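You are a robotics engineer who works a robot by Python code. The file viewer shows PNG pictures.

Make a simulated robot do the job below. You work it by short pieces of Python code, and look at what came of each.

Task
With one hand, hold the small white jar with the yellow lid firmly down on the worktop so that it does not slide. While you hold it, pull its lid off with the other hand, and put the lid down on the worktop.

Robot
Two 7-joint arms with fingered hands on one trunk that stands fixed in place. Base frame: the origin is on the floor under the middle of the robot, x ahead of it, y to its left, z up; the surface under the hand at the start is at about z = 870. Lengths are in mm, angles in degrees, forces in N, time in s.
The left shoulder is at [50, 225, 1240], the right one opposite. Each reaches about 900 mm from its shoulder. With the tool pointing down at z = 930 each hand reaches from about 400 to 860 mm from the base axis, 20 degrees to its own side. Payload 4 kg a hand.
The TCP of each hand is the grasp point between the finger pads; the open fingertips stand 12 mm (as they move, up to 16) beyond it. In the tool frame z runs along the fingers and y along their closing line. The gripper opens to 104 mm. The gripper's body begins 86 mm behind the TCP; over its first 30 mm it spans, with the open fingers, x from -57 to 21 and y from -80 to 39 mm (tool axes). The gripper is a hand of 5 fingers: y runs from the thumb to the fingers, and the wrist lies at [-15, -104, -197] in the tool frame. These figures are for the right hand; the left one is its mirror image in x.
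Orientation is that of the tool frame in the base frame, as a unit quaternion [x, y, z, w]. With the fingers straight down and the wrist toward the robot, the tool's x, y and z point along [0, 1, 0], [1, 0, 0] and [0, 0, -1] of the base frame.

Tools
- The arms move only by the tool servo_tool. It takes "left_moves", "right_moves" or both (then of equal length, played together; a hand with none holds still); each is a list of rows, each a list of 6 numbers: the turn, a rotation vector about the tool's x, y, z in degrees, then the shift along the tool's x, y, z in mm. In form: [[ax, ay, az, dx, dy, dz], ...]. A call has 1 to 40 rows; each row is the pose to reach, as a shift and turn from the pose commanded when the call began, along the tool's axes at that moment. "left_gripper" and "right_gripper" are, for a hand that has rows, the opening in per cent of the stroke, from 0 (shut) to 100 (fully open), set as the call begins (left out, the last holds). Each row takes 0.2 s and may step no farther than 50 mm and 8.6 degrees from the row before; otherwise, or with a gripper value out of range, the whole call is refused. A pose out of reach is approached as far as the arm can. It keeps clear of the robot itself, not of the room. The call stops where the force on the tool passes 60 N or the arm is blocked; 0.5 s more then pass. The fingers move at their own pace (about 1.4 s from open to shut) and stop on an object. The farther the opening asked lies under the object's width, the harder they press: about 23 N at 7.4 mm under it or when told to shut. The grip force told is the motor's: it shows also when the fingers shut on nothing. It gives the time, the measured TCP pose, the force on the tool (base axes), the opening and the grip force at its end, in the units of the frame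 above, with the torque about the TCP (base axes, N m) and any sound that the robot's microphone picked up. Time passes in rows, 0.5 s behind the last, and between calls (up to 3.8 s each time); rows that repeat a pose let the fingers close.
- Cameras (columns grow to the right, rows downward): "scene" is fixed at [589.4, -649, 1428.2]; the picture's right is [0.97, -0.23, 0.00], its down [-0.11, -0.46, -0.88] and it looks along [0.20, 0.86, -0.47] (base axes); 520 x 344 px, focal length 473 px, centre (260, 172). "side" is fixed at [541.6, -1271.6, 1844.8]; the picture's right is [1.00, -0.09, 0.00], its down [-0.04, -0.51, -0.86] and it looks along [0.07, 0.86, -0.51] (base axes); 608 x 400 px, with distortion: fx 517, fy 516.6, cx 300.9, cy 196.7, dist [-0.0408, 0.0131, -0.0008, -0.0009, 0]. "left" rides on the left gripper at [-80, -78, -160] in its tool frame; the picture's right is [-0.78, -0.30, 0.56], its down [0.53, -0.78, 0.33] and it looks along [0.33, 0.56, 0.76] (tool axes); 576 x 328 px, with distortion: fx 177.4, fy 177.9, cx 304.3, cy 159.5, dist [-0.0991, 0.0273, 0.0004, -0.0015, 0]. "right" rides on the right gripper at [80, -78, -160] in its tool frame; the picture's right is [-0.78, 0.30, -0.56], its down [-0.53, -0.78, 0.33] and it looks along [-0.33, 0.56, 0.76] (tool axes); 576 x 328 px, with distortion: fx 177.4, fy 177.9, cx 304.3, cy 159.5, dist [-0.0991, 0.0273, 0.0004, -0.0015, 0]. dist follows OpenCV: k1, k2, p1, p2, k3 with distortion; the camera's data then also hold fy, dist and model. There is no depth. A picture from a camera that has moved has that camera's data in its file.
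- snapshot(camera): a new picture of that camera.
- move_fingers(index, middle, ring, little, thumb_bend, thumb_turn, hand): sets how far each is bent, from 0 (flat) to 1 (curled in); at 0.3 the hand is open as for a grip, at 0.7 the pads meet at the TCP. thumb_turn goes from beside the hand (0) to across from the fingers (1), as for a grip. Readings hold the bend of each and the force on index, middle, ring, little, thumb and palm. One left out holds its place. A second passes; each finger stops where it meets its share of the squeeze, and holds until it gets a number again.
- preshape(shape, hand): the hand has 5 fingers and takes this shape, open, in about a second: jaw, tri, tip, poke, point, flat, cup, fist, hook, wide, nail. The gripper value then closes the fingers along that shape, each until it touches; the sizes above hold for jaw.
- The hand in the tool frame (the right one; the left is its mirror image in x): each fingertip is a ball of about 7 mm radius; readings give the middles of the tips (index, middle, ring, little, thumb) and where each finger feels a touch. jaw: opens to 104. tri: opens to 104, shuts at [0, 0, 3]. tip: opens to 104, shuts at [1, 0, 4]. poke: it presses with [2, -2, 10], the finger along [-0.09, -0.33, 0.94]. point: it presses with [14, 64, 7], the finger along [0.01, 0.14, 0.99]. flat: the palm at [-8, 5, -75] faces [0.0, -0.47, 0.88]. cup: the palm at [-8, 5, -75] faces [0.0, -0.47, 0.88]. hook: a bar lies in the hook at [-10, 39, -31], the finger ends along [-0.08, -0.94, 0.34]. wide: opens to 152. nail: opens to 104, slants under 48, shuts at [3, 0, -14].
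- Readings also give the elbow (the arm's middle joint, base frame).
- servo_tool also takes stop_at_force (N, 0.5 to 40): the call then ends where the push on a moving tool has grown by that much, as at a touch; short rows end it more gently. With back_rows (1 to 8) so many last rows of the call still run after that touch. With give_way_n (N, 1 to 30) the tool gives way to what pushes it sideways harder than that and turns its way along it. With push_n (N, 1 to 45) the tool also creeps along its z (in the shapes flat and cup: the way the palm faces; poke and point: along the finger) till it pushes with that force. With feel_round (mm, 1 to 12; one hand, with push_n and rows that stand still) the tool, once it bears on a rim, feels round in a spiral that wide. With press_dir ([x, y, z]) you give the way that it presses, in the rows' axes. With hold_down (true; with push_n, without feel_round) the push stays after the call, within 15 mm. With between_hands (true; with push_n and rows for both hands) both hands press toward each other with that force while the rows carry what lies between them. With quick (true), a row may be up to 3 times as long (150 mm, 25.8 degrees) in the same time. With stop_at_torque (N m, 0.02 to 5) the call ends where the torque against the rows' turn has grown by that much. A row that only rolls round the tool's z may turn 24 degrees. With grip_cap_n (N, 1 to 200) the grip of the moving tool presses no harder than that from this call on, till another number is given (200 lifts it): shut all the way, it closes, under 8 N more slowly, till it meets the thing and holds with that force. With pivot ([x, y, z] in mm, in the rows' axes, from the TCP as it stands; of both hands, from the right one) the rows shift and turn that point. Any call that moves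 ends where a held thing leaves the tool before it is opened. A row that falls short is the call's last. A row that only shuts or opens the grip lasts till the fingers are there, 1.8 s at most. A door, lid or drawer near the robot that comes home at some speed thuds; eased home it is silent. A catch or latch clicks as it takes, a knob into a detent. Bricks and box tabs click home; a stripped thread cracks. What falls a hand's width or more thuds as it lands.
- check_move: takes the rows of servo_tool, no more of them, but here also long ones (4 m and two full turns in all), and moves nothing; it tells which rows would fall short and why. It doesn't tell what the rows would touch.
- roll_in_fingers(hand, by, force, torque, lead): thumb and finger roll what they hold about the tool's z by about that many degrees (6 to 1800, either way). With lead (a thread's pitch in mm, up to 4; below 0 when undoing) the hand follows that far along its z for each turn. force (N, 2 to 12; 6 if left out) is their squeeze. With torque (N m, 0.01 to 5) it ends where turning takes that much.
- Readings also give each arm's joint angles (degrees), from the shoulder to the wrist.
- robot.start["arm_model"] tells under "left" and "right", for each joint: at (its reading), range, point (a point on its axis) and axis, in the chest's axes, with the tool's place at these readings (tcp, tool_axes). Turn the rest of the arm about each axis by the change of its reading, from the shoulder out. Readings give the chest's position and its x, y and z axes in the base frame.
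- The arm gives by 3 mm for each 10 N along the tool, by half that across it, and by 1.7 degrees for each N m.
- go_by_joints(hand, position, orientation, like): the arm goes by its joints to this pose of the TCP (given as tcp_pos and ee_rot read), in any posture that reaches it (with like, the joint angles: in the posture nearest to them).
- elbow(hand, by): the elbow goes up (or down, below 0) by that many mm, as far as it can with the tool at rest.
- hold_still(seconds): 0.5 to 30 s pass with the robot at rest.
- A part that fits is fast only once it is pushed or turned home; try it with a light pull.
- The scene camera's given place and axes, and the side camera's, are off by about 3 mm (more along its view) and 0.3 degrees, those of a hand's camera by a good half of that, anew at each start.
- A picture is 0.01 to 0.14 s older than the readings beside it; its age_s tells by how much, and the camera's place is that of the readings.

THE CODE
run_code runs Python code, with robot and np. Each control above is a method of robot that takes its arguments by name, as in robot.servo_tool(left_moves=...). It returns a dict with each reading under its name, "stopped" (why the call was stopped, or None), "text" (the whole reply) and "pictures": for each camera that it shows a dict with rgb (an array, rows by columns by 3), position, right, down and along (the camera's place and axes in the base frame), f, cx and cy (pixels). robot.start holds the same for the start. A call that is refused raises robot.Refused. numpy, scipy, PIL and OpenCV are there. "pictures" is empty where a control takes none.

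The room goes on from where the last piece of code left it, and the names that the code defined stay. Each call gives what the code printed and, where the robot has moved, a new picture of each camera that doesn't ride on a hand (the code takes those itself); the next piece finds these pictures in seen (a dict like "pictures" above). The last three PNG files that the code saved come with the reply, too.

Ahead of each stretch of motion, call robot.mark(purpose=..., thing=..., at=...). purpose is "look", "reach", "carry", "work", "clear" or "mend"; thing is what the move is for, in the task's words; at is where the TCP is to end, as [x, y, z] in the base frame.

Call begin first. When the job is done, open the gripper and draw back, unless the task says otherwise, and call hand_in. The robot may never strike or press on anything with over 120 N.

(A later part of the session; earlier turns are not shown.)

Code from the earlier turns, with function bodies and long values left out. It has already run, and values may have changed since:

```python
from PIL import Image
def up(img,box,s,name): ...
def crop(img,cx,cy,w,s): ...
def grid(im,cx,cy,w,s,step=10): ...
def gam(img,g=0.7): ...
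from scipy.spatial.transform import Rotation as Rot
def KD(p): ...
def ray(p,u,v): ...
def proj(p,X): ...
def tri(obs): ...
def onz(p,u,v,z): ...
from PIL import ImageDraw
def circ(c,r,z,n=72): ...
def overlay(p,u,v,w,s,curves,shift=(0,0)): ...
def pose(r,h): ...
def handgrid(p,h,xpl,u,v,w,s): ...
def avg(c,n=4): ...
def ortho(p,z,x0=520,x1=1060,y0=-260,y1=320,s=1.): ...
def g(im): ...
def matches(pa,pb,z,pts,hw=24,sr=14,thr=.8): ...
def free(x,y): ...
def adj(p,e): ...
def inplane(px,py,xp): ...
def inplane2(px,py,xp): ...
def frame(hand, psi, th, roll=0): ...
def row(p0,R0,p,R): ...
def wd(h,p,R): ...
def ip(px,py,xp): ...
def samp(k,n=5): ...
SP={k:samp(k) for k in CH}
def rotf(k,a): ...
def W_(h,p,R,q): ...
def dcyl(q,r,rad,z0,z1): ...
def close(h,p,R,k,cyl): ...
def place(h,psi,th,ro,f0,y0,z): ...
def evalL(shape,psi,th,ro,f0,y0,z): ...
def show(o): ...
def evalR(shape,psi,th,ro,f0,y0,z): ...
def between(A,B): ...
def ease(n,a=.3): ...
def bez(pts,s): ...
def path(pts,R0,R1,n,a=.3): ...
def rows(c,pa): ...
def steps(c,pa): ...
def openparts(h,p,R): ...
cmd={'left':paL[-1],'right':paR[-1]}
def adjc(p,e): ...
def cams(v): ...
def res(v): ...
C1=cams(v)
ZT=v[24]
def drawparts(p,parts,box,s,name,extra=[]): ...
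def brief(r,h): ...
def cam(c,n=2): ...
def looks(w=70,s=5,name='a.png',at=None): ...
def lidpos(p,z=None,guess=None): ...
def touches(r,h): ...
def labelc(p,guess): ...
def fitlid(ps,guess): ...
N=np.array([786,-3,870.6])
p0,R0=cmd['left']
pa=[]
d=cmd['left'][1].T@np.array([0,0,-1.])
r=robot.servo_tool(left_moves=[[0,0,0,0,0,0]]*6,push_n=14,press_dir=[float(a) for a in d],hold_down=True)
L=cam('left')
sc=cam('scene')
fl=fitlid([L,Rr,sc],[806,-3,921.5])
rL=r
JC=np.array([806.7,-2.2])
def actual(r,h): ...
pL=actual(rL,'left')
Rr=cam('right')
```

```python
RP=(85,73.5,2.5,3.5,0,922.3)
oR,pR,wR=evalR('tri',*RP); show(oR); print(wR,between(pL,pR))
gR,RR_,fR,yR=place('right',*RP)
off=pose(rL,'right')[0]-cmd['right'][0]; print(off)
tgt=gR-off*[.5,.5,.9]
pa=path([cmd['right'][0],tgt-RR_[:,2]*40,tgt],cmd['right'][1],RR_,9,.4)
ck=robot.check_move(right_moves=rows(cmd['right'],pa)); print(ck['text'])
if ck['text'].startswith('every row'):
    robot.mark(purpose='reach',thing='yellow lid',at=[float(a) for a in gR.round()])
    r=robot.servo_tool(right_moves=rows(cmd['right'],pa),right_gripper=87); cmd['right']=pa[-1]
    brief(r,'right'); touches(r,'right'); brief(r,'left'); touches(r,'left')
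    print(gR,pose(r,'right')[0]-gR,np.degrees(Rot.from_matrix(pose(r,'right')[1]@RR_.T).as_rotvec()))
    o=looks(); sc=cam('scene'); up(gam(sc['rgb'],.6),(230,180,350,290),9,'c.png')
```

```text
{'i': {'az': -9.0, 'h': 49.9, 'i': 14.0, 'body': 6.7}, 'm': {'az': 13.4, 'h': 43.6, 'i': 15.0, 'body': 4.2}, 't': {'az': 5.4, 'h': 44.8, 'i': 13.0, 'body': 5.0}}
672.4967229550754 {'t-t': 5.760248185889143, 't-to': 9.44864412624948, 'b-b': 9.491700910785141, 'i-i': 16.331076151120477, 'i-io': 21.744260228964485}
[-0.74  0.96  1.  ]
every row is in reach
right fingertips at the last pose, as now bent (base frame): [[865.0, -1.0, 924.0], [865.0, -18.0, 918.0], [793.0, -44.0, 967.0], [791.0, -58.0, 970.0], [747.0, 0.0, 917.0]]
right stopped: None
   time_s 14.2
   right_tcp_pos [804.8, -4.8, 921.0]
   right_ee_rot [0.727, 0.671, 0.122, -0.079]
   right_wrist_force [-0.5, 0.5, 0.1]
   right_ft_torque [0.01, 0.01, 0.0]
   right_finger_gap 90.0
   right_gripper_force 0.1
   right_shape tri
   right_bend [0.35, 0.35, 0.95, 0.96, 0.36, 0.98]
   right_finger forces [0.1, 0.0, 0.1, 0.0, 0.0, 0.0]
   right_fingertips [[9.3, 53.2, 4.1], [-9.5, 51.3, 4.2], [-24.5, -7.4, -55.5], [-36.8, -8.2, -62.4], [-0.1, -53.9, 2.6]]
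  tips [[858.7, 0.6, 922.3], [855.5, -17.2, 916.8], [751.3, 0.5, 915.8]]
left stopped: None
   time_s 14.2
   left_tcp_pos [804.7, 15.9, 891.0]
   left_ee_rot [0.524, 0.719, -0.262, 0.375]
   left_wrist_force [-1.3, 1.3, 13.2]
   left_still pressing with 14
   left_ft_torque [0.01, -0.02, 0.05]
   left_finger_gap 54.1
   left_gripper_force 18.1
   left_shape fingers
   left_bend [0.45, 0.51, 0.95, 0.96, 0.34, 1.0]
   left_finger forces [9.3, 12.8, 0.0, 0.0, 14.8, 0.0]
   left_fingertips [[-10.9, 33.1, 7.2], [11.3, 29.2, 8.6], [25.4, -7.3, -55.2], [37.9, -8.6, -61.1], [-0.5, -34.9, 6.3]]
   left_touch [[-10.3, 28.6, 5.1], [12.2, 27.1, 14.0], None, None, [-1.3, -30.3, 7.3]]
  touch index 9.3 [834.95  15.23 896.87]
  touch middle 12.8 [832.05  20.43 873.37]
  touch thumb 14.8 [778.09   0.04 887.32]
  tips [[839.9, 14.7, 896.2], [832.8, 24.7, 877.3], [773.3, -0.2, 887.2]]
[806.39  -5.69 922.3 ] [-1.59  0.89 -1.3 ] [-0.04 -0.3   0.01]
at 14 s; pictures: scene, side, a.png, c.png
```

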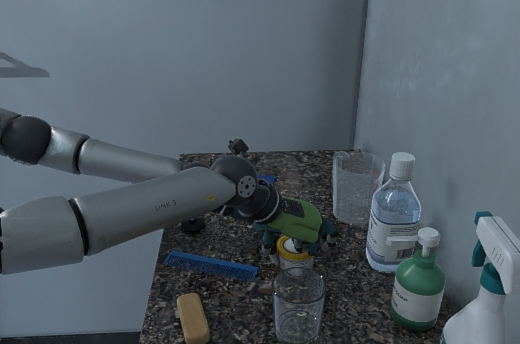

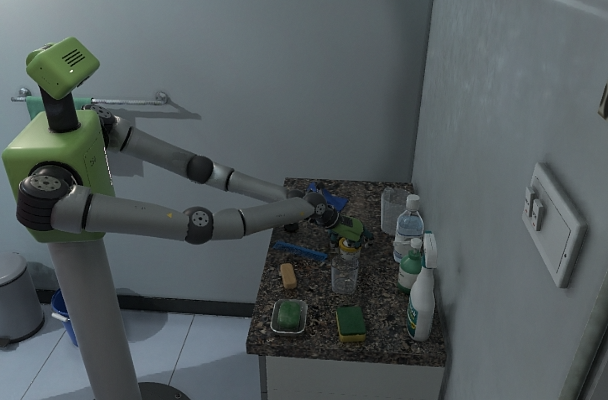

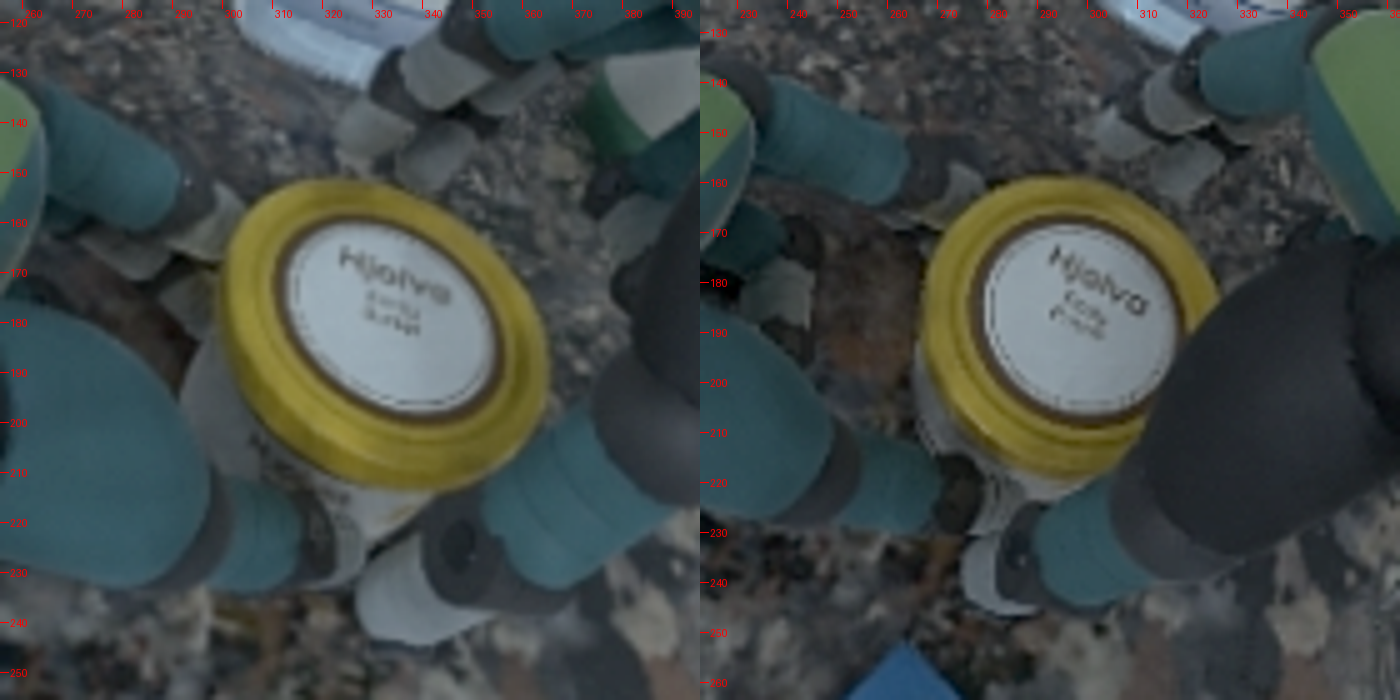

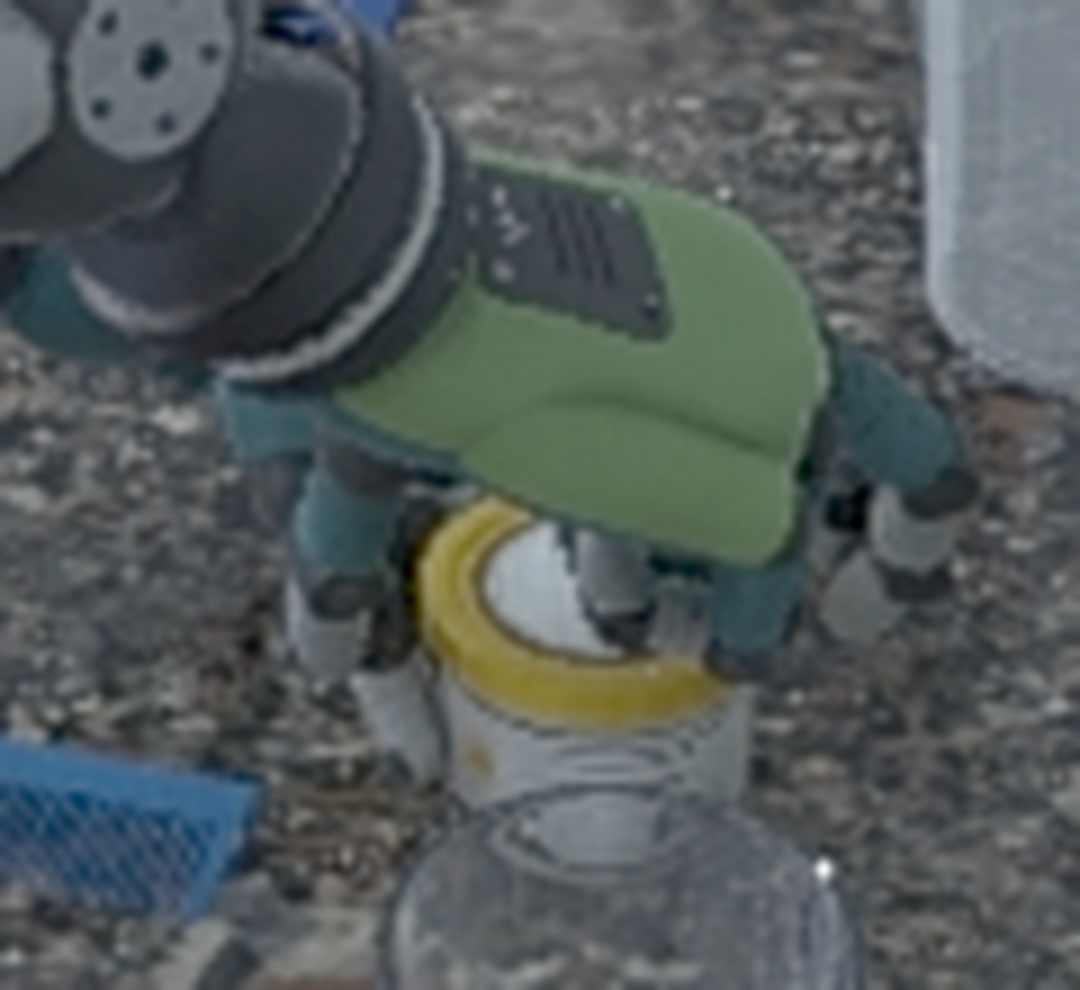

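```python
fl=fitlid([o['left'],o['right']],[807,-2,921.2]); print(fl)
c=lidpos(o['left'],z=921.2,guess=np.array([807,-2,921.2])); print(c)
t,R=pose(r,'right')
dx=float(np.clip((c[0]+fl[0][0])/2-0.4-t[0],0,3.5)); print('dx',dx)
tgt=cmd['right'][0]+np.array([dx,-0.8,0.8])
pa=[(tgt,RR_)]*5
robot.mark(purpose='reach',thing='yellow lid',at=[float(a) for a in tgt.round()])
r=robot.servo_tool(right_moves=rows(cmd['right'],pa),right_gripper=0); cmd['right']=pa[-1]
brief(r,'right'); touches(r,'right'); brief(r,'left'); touches(r,'left')
o=looks(); sc=cam('scene'); up(gam(sc['rgb'],.6),(230,180,350,290),9,'c.png')
print(lidpos(o['left'],z=921.2,guess=np.array([807,-2,921.2])))
```

```text
(array([811.13,  -5.81, 915.71,  -0.73,  -0.57,  22.51,  22.06]), 1.267671264122765)
[806.    -3.19  21.61]
dx 3.3633812391368565
right stopped: None
   time_s 15.7
   right_tcp_pos [808.2, -6.2, 922.7]
   right_ee_rot [0.727, 0.671, 0.122, -0.079]
   right_wrist_force [-1.8, -0.4, 0.0]
   right_mean force [0.13, -0.04, -0.05]
   right_ft_torque [0.02, 0.0, -0.02]
   right_finger_gap 64.3
   right_gripper_force 22.8
   right_shape tri
   right_bend [0.45, 0.46, 0.96, 0.97, 0.45, 0.99]
   right_finger forces [5.2, 4.1, 0.0, 0.0, 10.7, 0.1]
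   right_fingertips [[9.4, 39.4, 3.8], [-8.8, 37.6, 3.8], [-25.4, -7.9, -55.5], [-35.8, -7.7, -62.8], [0.4, -41.1, 3.0]]
   right_touch [[7.8, 35.3, 4.1], [-6.9, 32.4, 3.8], None, None, [0.3, -35.2, 3.3]]
  touch index 5.2 [844.16  -0.67 922.71]
  touch middle 4.1 [840.23 -14.56 918.69]
  touch thumb 10.7 [773.43  -1.93 917.9 ]
  tips [[848.3, 0.4, 923.7], [845.3, -16.8, 918.4], [767.5, -1.4, 917.9]]
left stopped: None
   time_s 15.7
   left_tcp_pos [803.2, 17.3, 891.2]
   left_ee_rot [0.524, 0.719, -0.261, 0.374]
   left_wrist_force [0.9, 1.6, 13.6]
   left_mean force [-0.71, 1.63, 12.98]
   left_still pressing with 14
   left_ft_torque [-0.05, -0.08, 0.06]
   left_finger_gap 53.6
   left_gripper_force 19.1
   left_shape fingers
   left_bend [0.45, 0.51, 0.95, 0.96, 0.34, 1.0]
   left_finger forces [9.6, 13.5, 0.0, 0.0, 14.5, 0.0]
   left_fingertips [[-10.9, 33.1, 7.2], [9.4, 29.4, 8.7], [25.4, -7.3, -55.2], [37.9, -8.6, -61.1], [-0.1, -32.7, 5.2]]
   left_touch [[-11.0, 29.2, 6.3], [11.5, 27.6, 14.5], None, None, [-1.1, -30.6, 7.8]]
  touch index 9.6 [834.46  15.5  896.94]
  touch middle 13.5 [831.27  21.27 873.86]
  touch thumb 14.5 [776.41   1.08 887.03]
  tips [[838.4, 16.1, 896.4], [831.8, 25.1, 879.0], [773.6, 3.0, 887.7]]
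[806.07  -3.25  21.48]
at 16 s; pictures: scene, side, a.png, c.png
```

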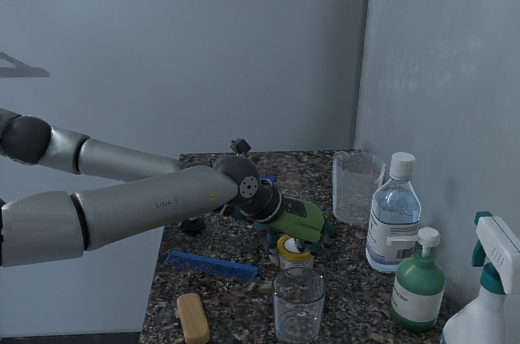

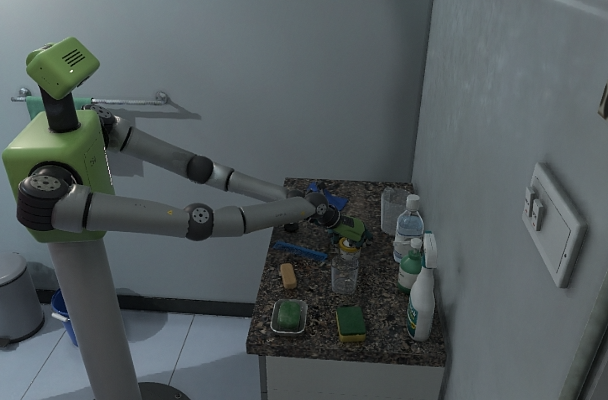

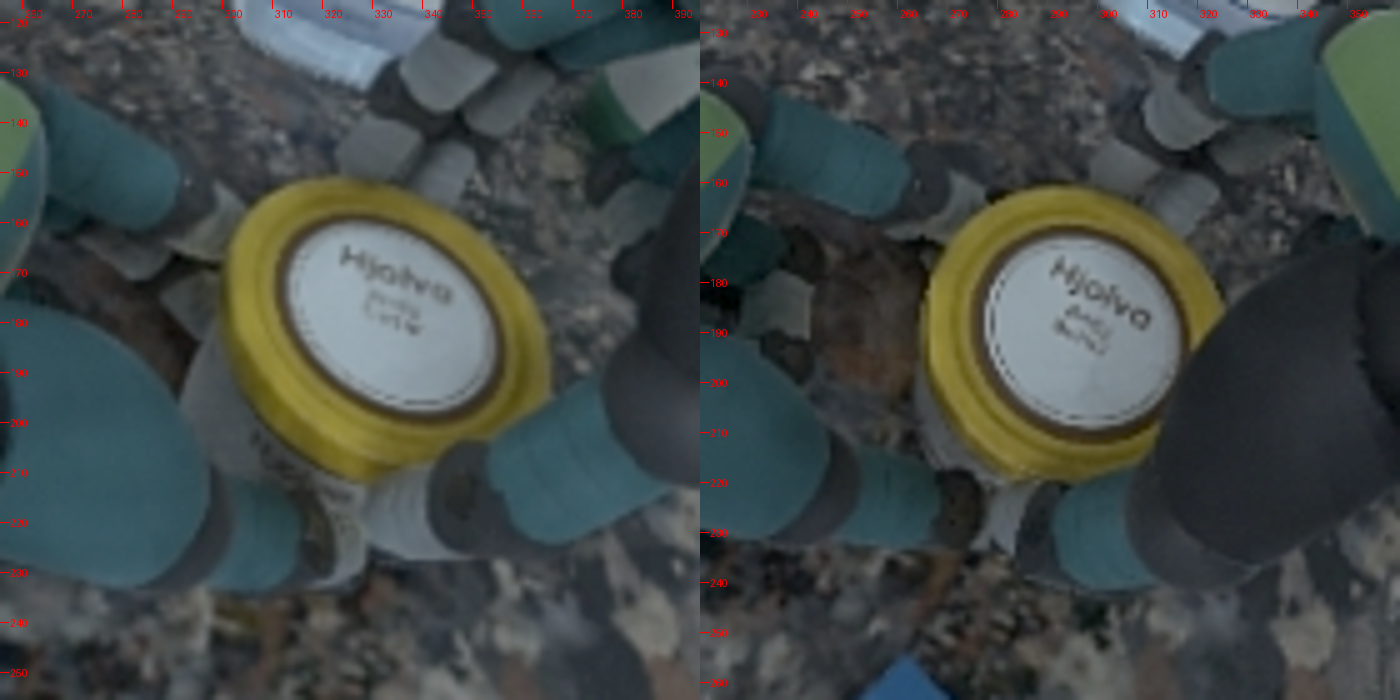

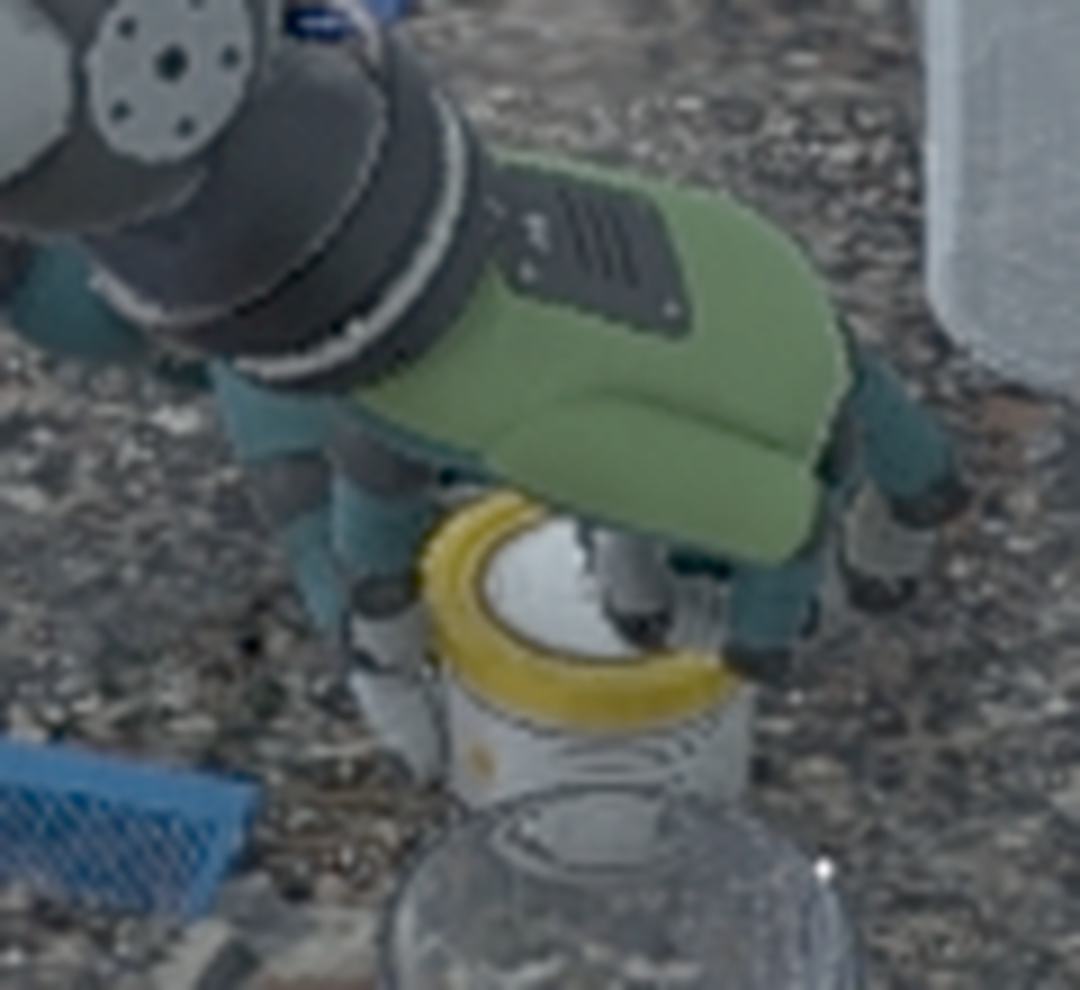

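```python
robot.mark(purpose='work',thing='small white jar',at=[804,16,890])
r=robot.servo_tool(left_moves=[[0,0,0,0,0,0]]*3,push_n=24,press_dir=[float(a) for a in d],hold_down=True)
brief(r,'left'); touches(r,'left'); brief(r,'right'); touches(r,'right')
ok=r['stopped'] is None and r['left_wrist_force'][2]>17 and r['right_finger forces'][4]>13 and r['left_finger forces'][4]>10
print('ok',ok)
if ok:
    p0=cmd['right'][0]
    pa=[(p0+[0,0,z],RR_) for z in (2,4.5,7,9.5,12,15,19,23,26)]
    robot.mark(purpose='work',thing='yellow lid',at=[float(a) for a in pa[-1][0].round()])
    r=robot.servo_tool(right_moves=rows(cmd['right'],pa),stop_at_force=23)
    if r['stopped'] is None: cmd['right']=pa[-1]
    print('--- pull'); brief(r,'right'); touches(r,'right'); brief(r,'left'); touches(r,'left')
    print([l for l in r['text'].split('\n') if not l.startswith(('left_','right_','chest'))])
o=looks(); sc=cam('scene'); up(gam(sc['rgb'],.6),(230,180,350,290),9,'c.png')
```

```text
left stopped: None
   time_s 16.5
   left_tcp_pos [805.6, 16.4, 890.9]
   left_ee_rot [0.524, 0.717, -0.261, 0.378]
   left_wrist_force [-1.2, 1.9, 20.6]
   left_mean force [-2.49, 2.69, 19.18]
   left_still pressing with 24
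   left_ft_torque [-0.04, -0.15, 0.06]
   left_finger_gap 53.5
   left_gripper_force 21.9
   left_shape fingers
   left_bend [0.45, 0.51, 0.95, 0.96, 0.34, 1.0]
   left_finger forces [8.8, 18.6, 0.1, 0.0, 16.0, 0.0]
   left_fingertips [[-10.9, 33.1, 7.2], [9.8, 28.6, 8.5], [25.4, -7.3, -55.2], [37.9, -8.6, -61.1], [0.2, -34.7, 6.3]]
   left_touch [[-11.3, 27.6, 6.4], [12.3, 26.7, 14.6], None, None, [-1.4, -29.8, 7.6]]
  touch index 8.8 [835.38  13.88 897.02]
  touch middle 18.6 [832.83  20.36 873.01]
  touch thumb 16.0 [779.59   0.4  887.  ]
  tips [[840.7, 15.2, 896.4], [833.4, 24.3, 878.6], [774.3, 0.7, 886.3]]
right stopped: None
   time_s 16.5
   right_tcp_pos [808.1, -6.6, 923.2]
   right_ee_rot [0.727, 0.672, 0.122, -0.079]
   right_wrist_force [0.8, 0.1, -0.4]
   right_mean force [0.32, 0.07, 0.0]
   right_ft_torque [0.03, 0.05, -0.01]
   right_finger_gap 60.9
   right_gripper_force 23.5
   right_shape tri
   right_bend [0.45, 0.46, 1.0, 1.0, 0.47, 1.0]
   right_finger forces [12.7, 10.3, 0.1, 0.1, 21.9, 0.0]
   right_fingertips [[9.4, 39.4, 3.8], [-10.3, 37.7, 3.9], [-25.2, -7.8, -63.3], [-36.1, -8.6, -67.7], [-0.2, -39.3, 2.8]]
   right_touch [[9.4, 35.5, 3.7], [-8.2, 34.7, 3.9], None, None, [0.2, -35.3, 4.0]]
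  touch index 12.7 [844.33   0.39 924.06]
  touch middle 10.3 [842.35 -16.32 918.84]
  touch thumb 21.9 [773.27  -2.28 917.69]
  tips [[848.2, 0.1, 924.2], [845.2, -18.6, 918.4], [769.2, -2.7, 918.5]]
ok True
--- pull
right stopped: None
   time_s 19.4
   right_tcp_pos [809.1, -6.2, 948.6]
   right_ee_rot [0.727, 0.671, 0.122, -0.079]
   right_wrist_force [0.8, -0.3, 0.0]
   right_ft_torque [0.0, -0.02, 0.01]
   right_finger_gap 55.3
   right_gripper_force 22.5
   right_shape tri
   right_bend [0.49, 0.45, 1.0, 1.0, 0.51, 1.0]
   right_finger forces [8.5, 14.8, 0.1, 0.1, 20.9, 0.0]
   right_fingertips [[8.8, 34.1, 3.3], [-9.3, 39.7, 4.3], [-24.4, -3.3, -66.0], [-37.0, -4.9, -71.1], [-1.5, -38.1, 3.3]]
   right_touch [[8.7, 35.9, 10.0], [-8.3, 35.3, 4.2], None, None, [-1.0, -33.6, 3.8]]
   heard pop
  touch index 8.5 [846.14   1.79 943.24]
  touch middle 14.8 [843.95 -16.04 943.95]
  touch thumb 20.9 [775.87  -3.18 943.04]
  tips [[843.9, 0.2, 949.6], [848.3, -17.3, 943.8], [771.3, -3.4, 943.2]]
left stopped: None
   time_s 19.4
   left_tcp_pos [805.8, 16.6, 890.4]
   left_ee_rot [0.524, 0.716, -0.26, 0.38]
   left_wrist_force [-3.6, 3.0, 23.5]
   left_still pressing with 24
   left_ft_torque [0.0, -0.22, 0.09]
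   left_finger_gap 53.6
   left_gripper_force 22.4
   left_shape fingers
   left_bend [0.45, 0.52, 0.95, 0.96, 0.34, 1.0]
   left_finger forces [8.1, 20.4, 0.0, 0.0, 16.3, 0.0]
   left_fingertips [[-10.9, 33.1, 7.2], [9.8, 28.6, 8.5], [25.4, -7.3, -55.2], [37.9, -8.6, -61.1], [-0.7, -35.0, 6.0]]
   left_touch [[-11.1, 28.1, 6.4], [12.4, 25.6, 14.6], None, None, [-1.8, -29.7, 7.1]]
   heard pop
  touch index 8.1 [835.99  14.38 896.52]
  touch middle 20.4 [832.05  20.27 872.53]
  touch thumb 16.3 [779.84   0.77 887.01]
  tips [[840.9, 15.4, 896.0], [833.7, 24.5, 878.2], [774.3, 0.6, 886.6]]
['time_s: 19.4', "right joints allow a turn about the tool's z of: [10.0, -20.0]", 'heard: pop']
at 19 s; pictures: scene, side, a.png, c.png
```

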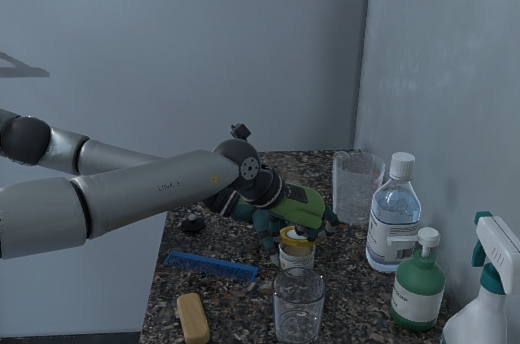

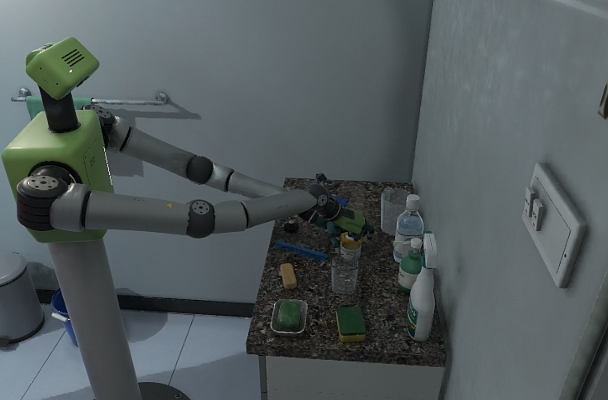

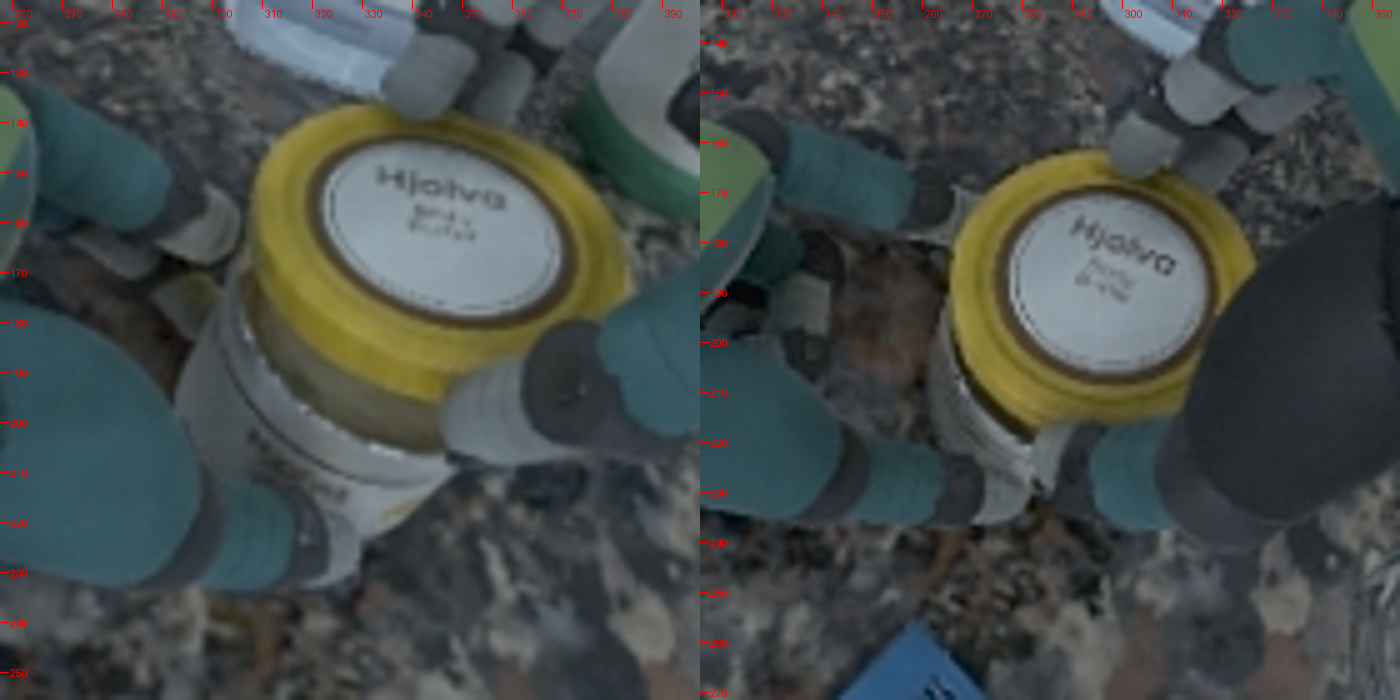

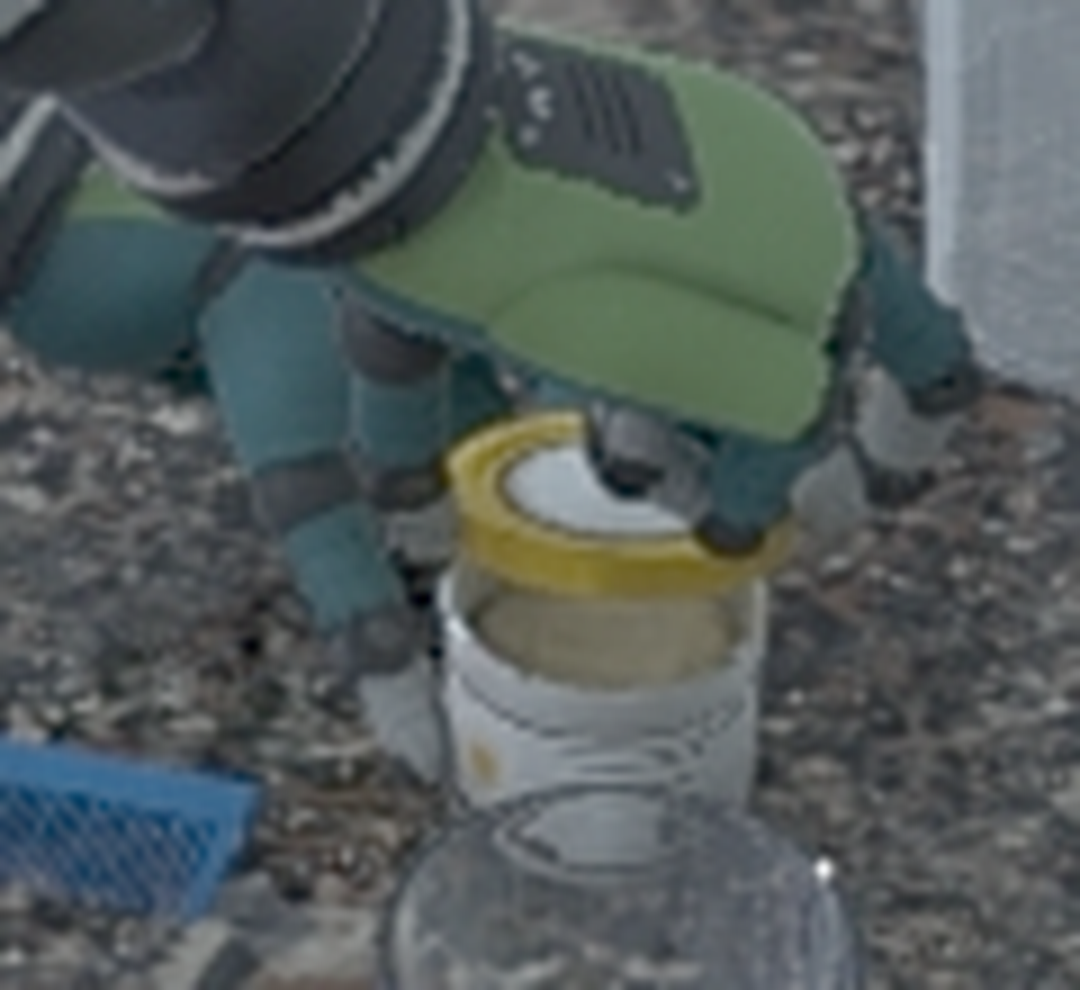

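```python
rP=r; t,R=pose(r,'right')
fl=fitlid([o['left'],o['right']],[812,-2,943]); print(fl)
fl2=fitlid([o['left']],[812,-2,943]); print(fl2)
def lidcurves(v):
    n=np.array([np.tan(np.radians(v[3])),np.tan(np.radians(v[4])),1]); n/=np.linalg.norm(n); a=np.cross(n,[0,1,0]); a/=np.linalg.norm(a); b=np.cross(n,a)
    u=np.linspace(0,2*np.pi,73)[:,None]; c=a*np.cos(u)+b*np.sin(u)
    return [(v[:3]+22*c,'cyan'),(v[:3]+35.5*c,'red'),(v[:3]-7*n+35.5*c,'red')],n
cur,n=lidcurves(fl[0])
W=Image.new('RGB',(1800,600))
for i,(p,w,s) in enumerate([(o['left'],60,5),(o['right'],50,6),(sc,30,10)]):
    u,vv=np.round(proj(p,fl[0][:3])[0]).astype(int); W.paste(overlay(p,u,vv,w,s,cur),(600*i,0))
W.save('a.png')
im=Image.fromarray(gam(ortho(C1['right'],871,x0=500,x1=920,y0=-340,y1=160,s=.5))); dr=ImageDraw.Draw(im)
for x in range(550,920,50): dr.text((2,(920-x)*2),str(x),fill='red'); dr.line([(0,(920-x)*2),(1000,(920-x)*2)],fill=(120,0,0))
for y in range(-300,160,50): dr.text(((160-y)*2,2),str(y),fill='red'); dr.line([((160-y)*2,0),((160-y)*2,840)],fill=(120,0,0))
im.save('b.png')
print('glass top',tri([(C1['scene'],130+506/3,130+466/3),(C1['right'],534/2,253/2),(C1['left'],873/2,50/2)]),'base',onz(C1['right'],511/2,283/2,875),onz(C1['scene'],130+500/3,130+590/3,875))
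up(gam(o['right']['rgb']),(0,0,576,328),2,'c.png')
```

```text
(array([811.35,  -3.91, 942.07,   5.46,  11.48,  22.2 ,  21.95]), 0.4378190794460152)
(array([810.09,  -3.36, 943.08,   5.18,  11.54,  21.94]), 0.21167103593228603)
glass top (array([ 763.72, -148.89,  959.42]), [2.1, 1.2, 2.7]) base [ 773.85 -150.5   875.  ] [ 766.55 -146.29  875.  ]
at 19 s; pictures: a.png, b.png, c.png
```

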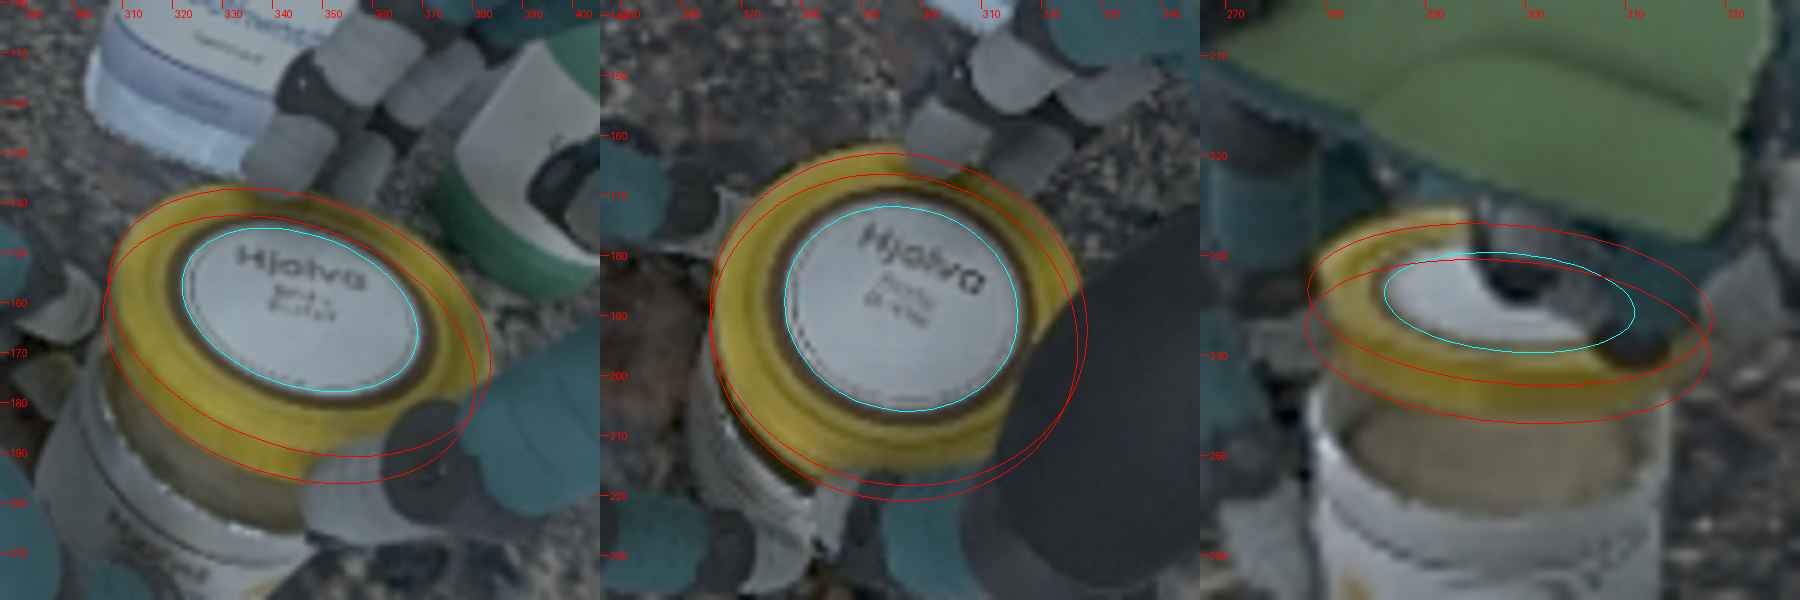

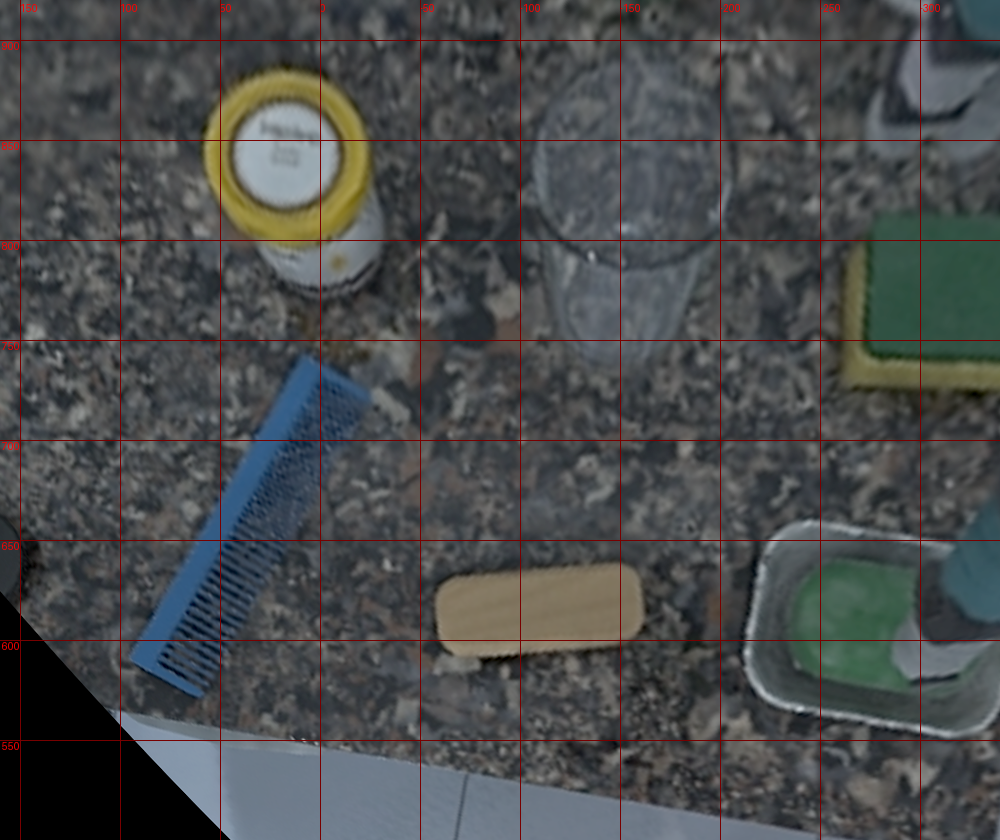

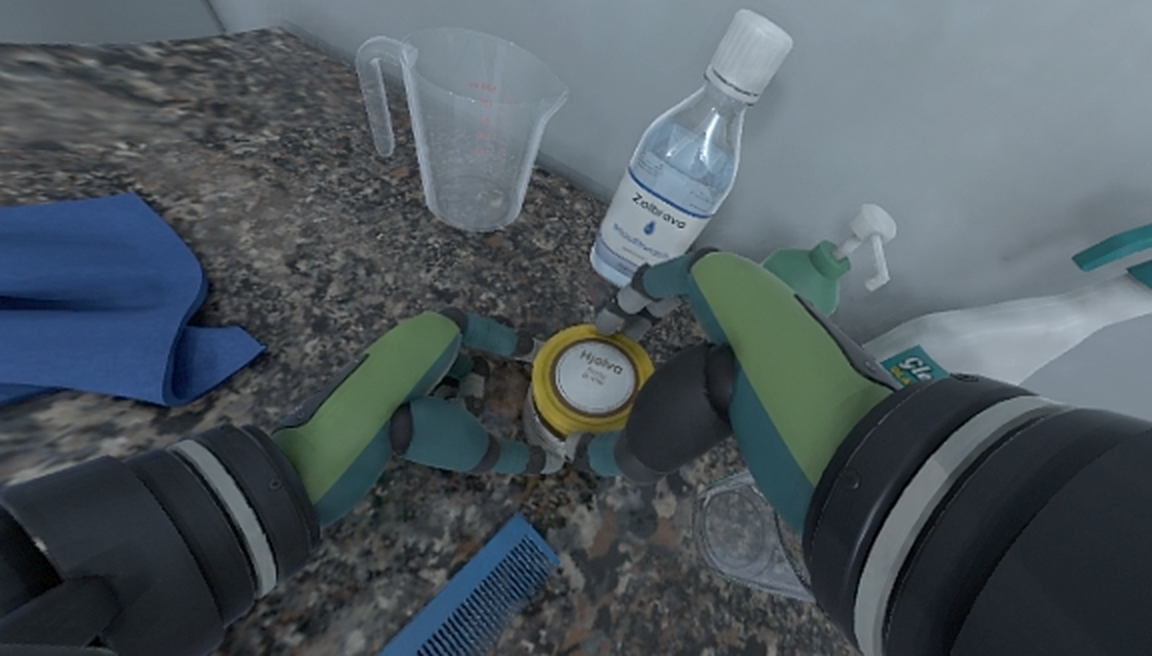

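```python
t,R=pose(rP,'right'); lc=np.array([810.8,-3.6,943.2]); cur,n=lidcurves(np.r_[lc,5.3,11.5])
lc_t=R.T@(lc-t); n_t=R.T@n
pL=actual(rP,'left'); tl,Rl=pose(rP,'left'); wl=tl+Rl@[15,-104,-197]; el=np.array(rP['left_elbow'])
pL['arm']=(np.linspace(wl,el,12),np.full(12,48.))
def hparts(open_):
    Q=[];U=[]
    for k,y in (('i',34+open_+4),('m',39.7+open_),('t',-38.5-open_)):
        a=min(np.linspace(-.1,.6,141),key=lambda a:abs(rotf(k,a)[0][-1,1]-y)); q,u=rotf(k,a); q=q.copy()
        w=np.linspace(0,1,len(q)); q[:,2]-=w*(q[-1,2]-3.8)
        if k!='t': q[:,1]+=6*np.sin(np.pi*w)*(1.5 if k=='i' else .6)
        Q.append(q);U.append(u+(1 if k=='t' else 0))
    for k in 'rlb': Q.append(SP[k][0]);U.append(SP[k][1])
    return np.vstack(Q),np.concatenate(U)
HQ,HU=hparts(7)
ring=np.vstack([(c-t)@R for c,_ in cur[1:]])[::3]
AQ=np.vstack([HQ,ring]); AU=np.r_[HU,np.zeros(len(ring))]
def dbox(q,c,ang,hx,hy,top):
    a=np.radians(ang); e=q[:,:2]-c; u=np.abs(e@[np.cos(a),np.sin(a)])-hx; v=np.abs(e@[-np.sin(a),np.cos(a)])-hy; w=q[:,2]-top
    D=np.stack([u,v,w],1); return np.linalg.norm(np.maximum(D,0),axis=1)+np.minimum(D.max(1),0)
def dcy(q,c,r0,r1,top):
    a=np.hypot(*(q[:,:2]-c).T)-np.interp(q[:,2],[871,top],[r0,r1]); b=q[:,2]-top
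    return np.hypot(np.maximum(a,0),np.maximum(b,0))+np.minimum(np.maximum(a,b),0)
LQ=np.vstack([a for a,b in pL.values()]); LU=np.concatenate([b for a,b in pL.values()])
def clear(p,R,Q=None,U=None):
    Q=AQ if Q is None else Q; U=AU if U is None else U
    q=p+Q@R.T
    o=dict(glass=dcy(q,[767,-149],36,42,963),jar=dcy(q,[808,-3],33,33,921),brush=dbox(q,[611,-109],4,20,52,892),comb=dbox(q,[656,34],-29.7,86,19,877),dish=dbox(q,[603,-275],-8,52,62,900),sponge=dbox(q,[765,-312],0,38,52,905))
    o={k:float((v-U).min()) for k,v in o.items()}
    o['left']=float((np.linalg.norm(q[:,None]-LQ[None],axis=2)-U[:,None]-LU[None]).min()); return o
def putpose(x,y,yaw,lev=1.):
    ax=np.cross(n,[0,0,1.]); Q=Rot.from_rotvec(ax/np.linalg.norm(ax)*np.arcsin(np.linalg.norm(ax))*lev)
    Rn=(Rot.from_euler('z',yaw,degrees=True)*Q).as_matrix()@R
    p=np.array([x,y,0.])-Rn@lc_t; p[2]+=ZT-((p+AQ@Rn.T)[:,2]-AU).min(); return p,Rn
best=[]
for lev in (1,.6):
  for x in range(660,715,5):
    for y in list(range(-100,-35,5))+list(range(-215,-170,5)):
        for yaw in range(-40,31,10):
            c=clear(*putpose(x,y,yaw,lev)); best.append((round(min(c.values()),1),lev,x,y,yaw,min(c,key=c.get)))
best.sort(reverse=True)
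for lev in (1,.6):
    print([b for b in best if b[1]==lev and b[3]>-110][:6]); print([b for b in best if b[1]==lev and b[3]<-110][:4])
p,Rn=putpose(685,-65,-20); q=p+AQ@Rn.T; print(p,'lid bottom over top',q[len(HQ):,2].min()-ZT,'tips',(q[[15,31,47],2]-AU[[15,31,47]]-ZT))
```

```text
[(14.7, 1, 690, -70, -40, 'brush'), (14.6, 1, 690, -65, -40, 'comb'), (13.4, 1, 690, -75, -40, 'brush'), (13.1, 1, 685, -65, -40, 'brush'), (12.8, 1, 685, -60, -40, 'comb'), (12.2, 1, 695, -65, -40, 'comb')]
[(9.0, 1, 700, -195, -10, 'glass'), (8.9, 1, 695, -190, -10, 'dish'), (8.5, 1, 700, -195, -20, 'dish'), (8.0, 1, 705, -200, -20, 'glass')]
[(15.3, 0.6, 680, -60, -40, 'brush'), (15.2, 0.6, 685, -65, -40, 'brush'), (15.1, 0.6, 690, -65, -40, 'comb'), (14.3, 0.6, 690, -70, -40, 'glass'), (13.2, 0.6, 685, -60, -40, 'comb'), (12.7, 0.6, 685, -70, -40, 'brush')]
[(9.4, 0.6, 700, -195, -10, 'glass'), (9.1, 0.6, 700, -195, -20, 'dish'), (9.1, 0.6, 695, -190, -20, 'dish'), (8.9, 0.6, 690, -185, -10, 'glass')]
[681.74 -67.65 887.91] lid bottom over top 5.698832543890035 tips [16.78  8.33  0.  ]
at 19 s; pictures: none, as the robot has not moved
```

```python
gP,RPn=putpose(688,-66,-36,.85); print(gP,clear(gP,RPn))
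p0,R0=cmd['right']; offR=pose(rP,'right')[0]-p0; print(offR)
hov=gP+[0,0,10]
paC=path([p0,p0+[-25,0,18],np.r_[hov[:2]+[8,22],965],hov],R0,RPn,12,.33)
print(steps(cmd['right'],paC))
HQ0,HU0=hparts(0); Q0=np.vstack([HQ0,ring]); U0=np.r_[HU0,np.zeros(len(ring))]
for p,Rn in paC:
    c=clear(p,Rn,Q0,U0); print(p,{k:round(v) for k,v in c.items() if v<40})
print(robot.check_move(right_moves=rows(cmd['right'],paC+[(gP-[0,0,3],RPn)]))['text'])
```

```text
[684.27 -67.57 887.49] {'glass': 16.104837588399338, 'jar': 67.12499735984555, 'brush': 13.007454898566163, 'comb': 16.81719522513285, 'dish': 79.80501633420768, 'sponge': 131.50416302350382, 'left': 57.602589352078795}
[-1.03  0.76  0.4 ]
(np.float64(22.491406097341233), np.float64(4.564000256599882))
[809.17  -6.98 948.85] {'jar': 8, 'left': 14}
[805.33  -7.32 951.03] {'jar': 10, 'left': 17}
[795.88  -9.13 954.55] {'jar': 14, 'left': 23}
[779.95 -13.69 957.47] {'glass': 36, 'jar': 18, 'left': 23}
[760.8  -20.58 957.83] {'glass': 28, 'jar': 19, 'left': 25}
[740.77 -29.04 954.9 ] {'glass': 25, 'jar': 18, 'left': 30}
[721.49 -38.48 948.17] {'glass': 23, 'jar': 25, 'left': 39}
[704.61 -48.29 937.16] {'glass': 14}
[692.27 -57.44 922.2 ] {'glass': 13, 'brush': 38, 'comb': 32}
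[686.36 -63.76 908.13] {'glass': 17, 'brush': 27, 'comb': 22}
[684.6  -66.76 899.93] {'glass': 18, 'brush': 21, 'comb': 19}
[684.27 -67.57 897.49] {'glass': 19, 'brush': 20, 'comb': 19}
every row is in reach
right fingertips at the last pose, as now bent (base frame): [[715.0, -82.0, 889.0], [710.0, -99.0, 881.0], [642.0, -100.0, 932.0], [633.0, -109.0, 931.0], [657.0, -42.0, 877.0]]
at 19 s; pictures: scene, side
```

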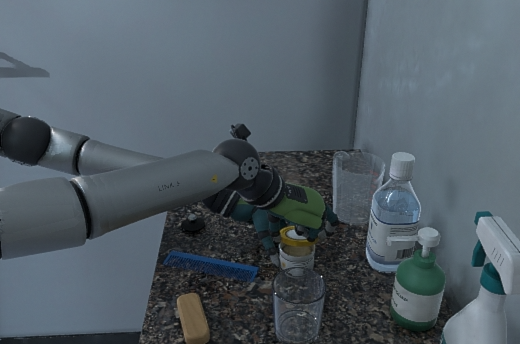

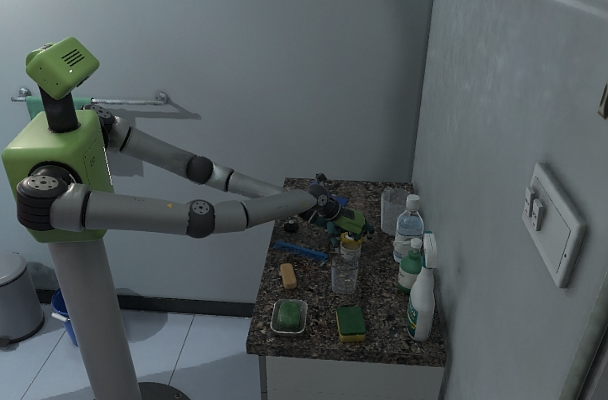

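```python
paC=path([p0,p0+[-25,0,18],np.r_[hov[:2]+[-4,30],970],hov],R0,RPn,12,.33)
print([round(min(clear(p,Rn,Q0,U0).values())) for p,Rn in paC])
robot.mark(purpose='carry',thing='yellow lid',at=[float(a) for a in gP.round()])
r=robot.servo_tool(right_moves=rows(cmd['right'],paC),grip_cap_n=11)
if r['stopped'] is None: cmd['right']=paC[-1]
brief(r,'right'); touches(r,'right'); brief(r,'left'); touches(r,'left')
t,R=pose(r,'right'); print(t-hov)
Rr=cam('right'); sc=cam('scene'); L=cam('left')
try:
    fl=fitlid([Rr],t+R@lc_t); print(fl)
except Exception as e: print(e)
up(gam(Rr['rgb']),(130,60,450,328),4,'a.png'); up(gam(sc['rgb'],.6),(150,190,350,344),6,'c.png'); up(gam(L['rgb']),(230,90,530,328),4,'b.png')
```

```text
[8, 10, 15, 19, 21, 20, 28, 20, 18, 19, 19, 19]
right stopped: None
   time_s 22.7
   right_tcp_pos [682.5, -65.5, 899.1]
   right_ee_rot [0.882, 0.408, 0.233, -0.047]
   right_wrist_force [0.0, 0.3, -0.6]
   right_ft_torque [0.03, 0.06, 0.0]
   right_finger_gap 59.2
   right_gripper_force 10.8
   right_shape tri
   right_bend [0.49, 0.45, 1.0, 1.0, 0.48, 0.99]
   right_finger forces [2.6, 7.8, 0.1, 0.0, 9.0, 0.1]
   right_fingertips [[7.8, 34.3, 4.7], [-9.3, 39.7, 4.3], [-24.4, -3.3, -66.0], [-37.0, -4.9, -71.1], [-1.3, -38.2, 3.0]]
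   right_touch [[7.4, 34.9, 11.5], [-7.8, 36.1, 4.3], None, None, [1.3, -33.0, 3.9]]
  touch index 2.6 [716.78 -80.34 895.96]
  touch middle 7.8 [706.49 -93.7  895.65]
  touch thumb 9.0 [660.23 -41.65 892.69]
  tips [[714.0, -81.5, 902.1], [708.3, -97.1, 895.4], [654.6, -40.3, 891.8]]
left stopped: None
   time_s 22.7
   left_tcp_pos [804.6, 16.3, 888.8]
   left_ee_rot [0.526, 0.715, -0.259, 0.381]
   left_wrist_force [-3.2, 2.5, 23.0]
   left_still pressing with 24
   left_ft_torque [-0.02, -0.25, 0.05]
   left_finger_gap 53.6
   left_gripper_force 22.5
   left_shape fingers
   left_bend [0.45, 0.52, 0.95, 0.96, 0.34, 1.0]
   left_finger forces [8.2, 20.4, 0.0, 0.1, 16.1, 0.1]
   left_fingertips [[-10.9, 33.1, 7.2], [8.5, 28.0, 9.4], [25.4, -7.3, -55.2], [37.9, -8.6, -61.1], [-0.7, -35.0, 6.0]]
   left_touch [[-11.7, 28.2, 5.7], [12.5, 25.9, 14.7], None, None, [-1.8, -29.4, 7.3]]
  touch index 8.2 [834.76  14.23 895.94]
  touch middle 20.4 [831.24  20.   870.91]
  touch thumb 16.1 [778.96   0.48 885.17]
  tips [[839.7, 15.0, 894.6], [832.4, 22.5, 877.3], [773.1, 0.3, 884.9]]
[-1.77  2.07  1.61]
(array([694.82, -67.75, 883.62,   0.77,   6.35,  21.95]), 0.15590646078771542)
at 23 s; pictures: scene, side, a.png, c.png, b.png
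```

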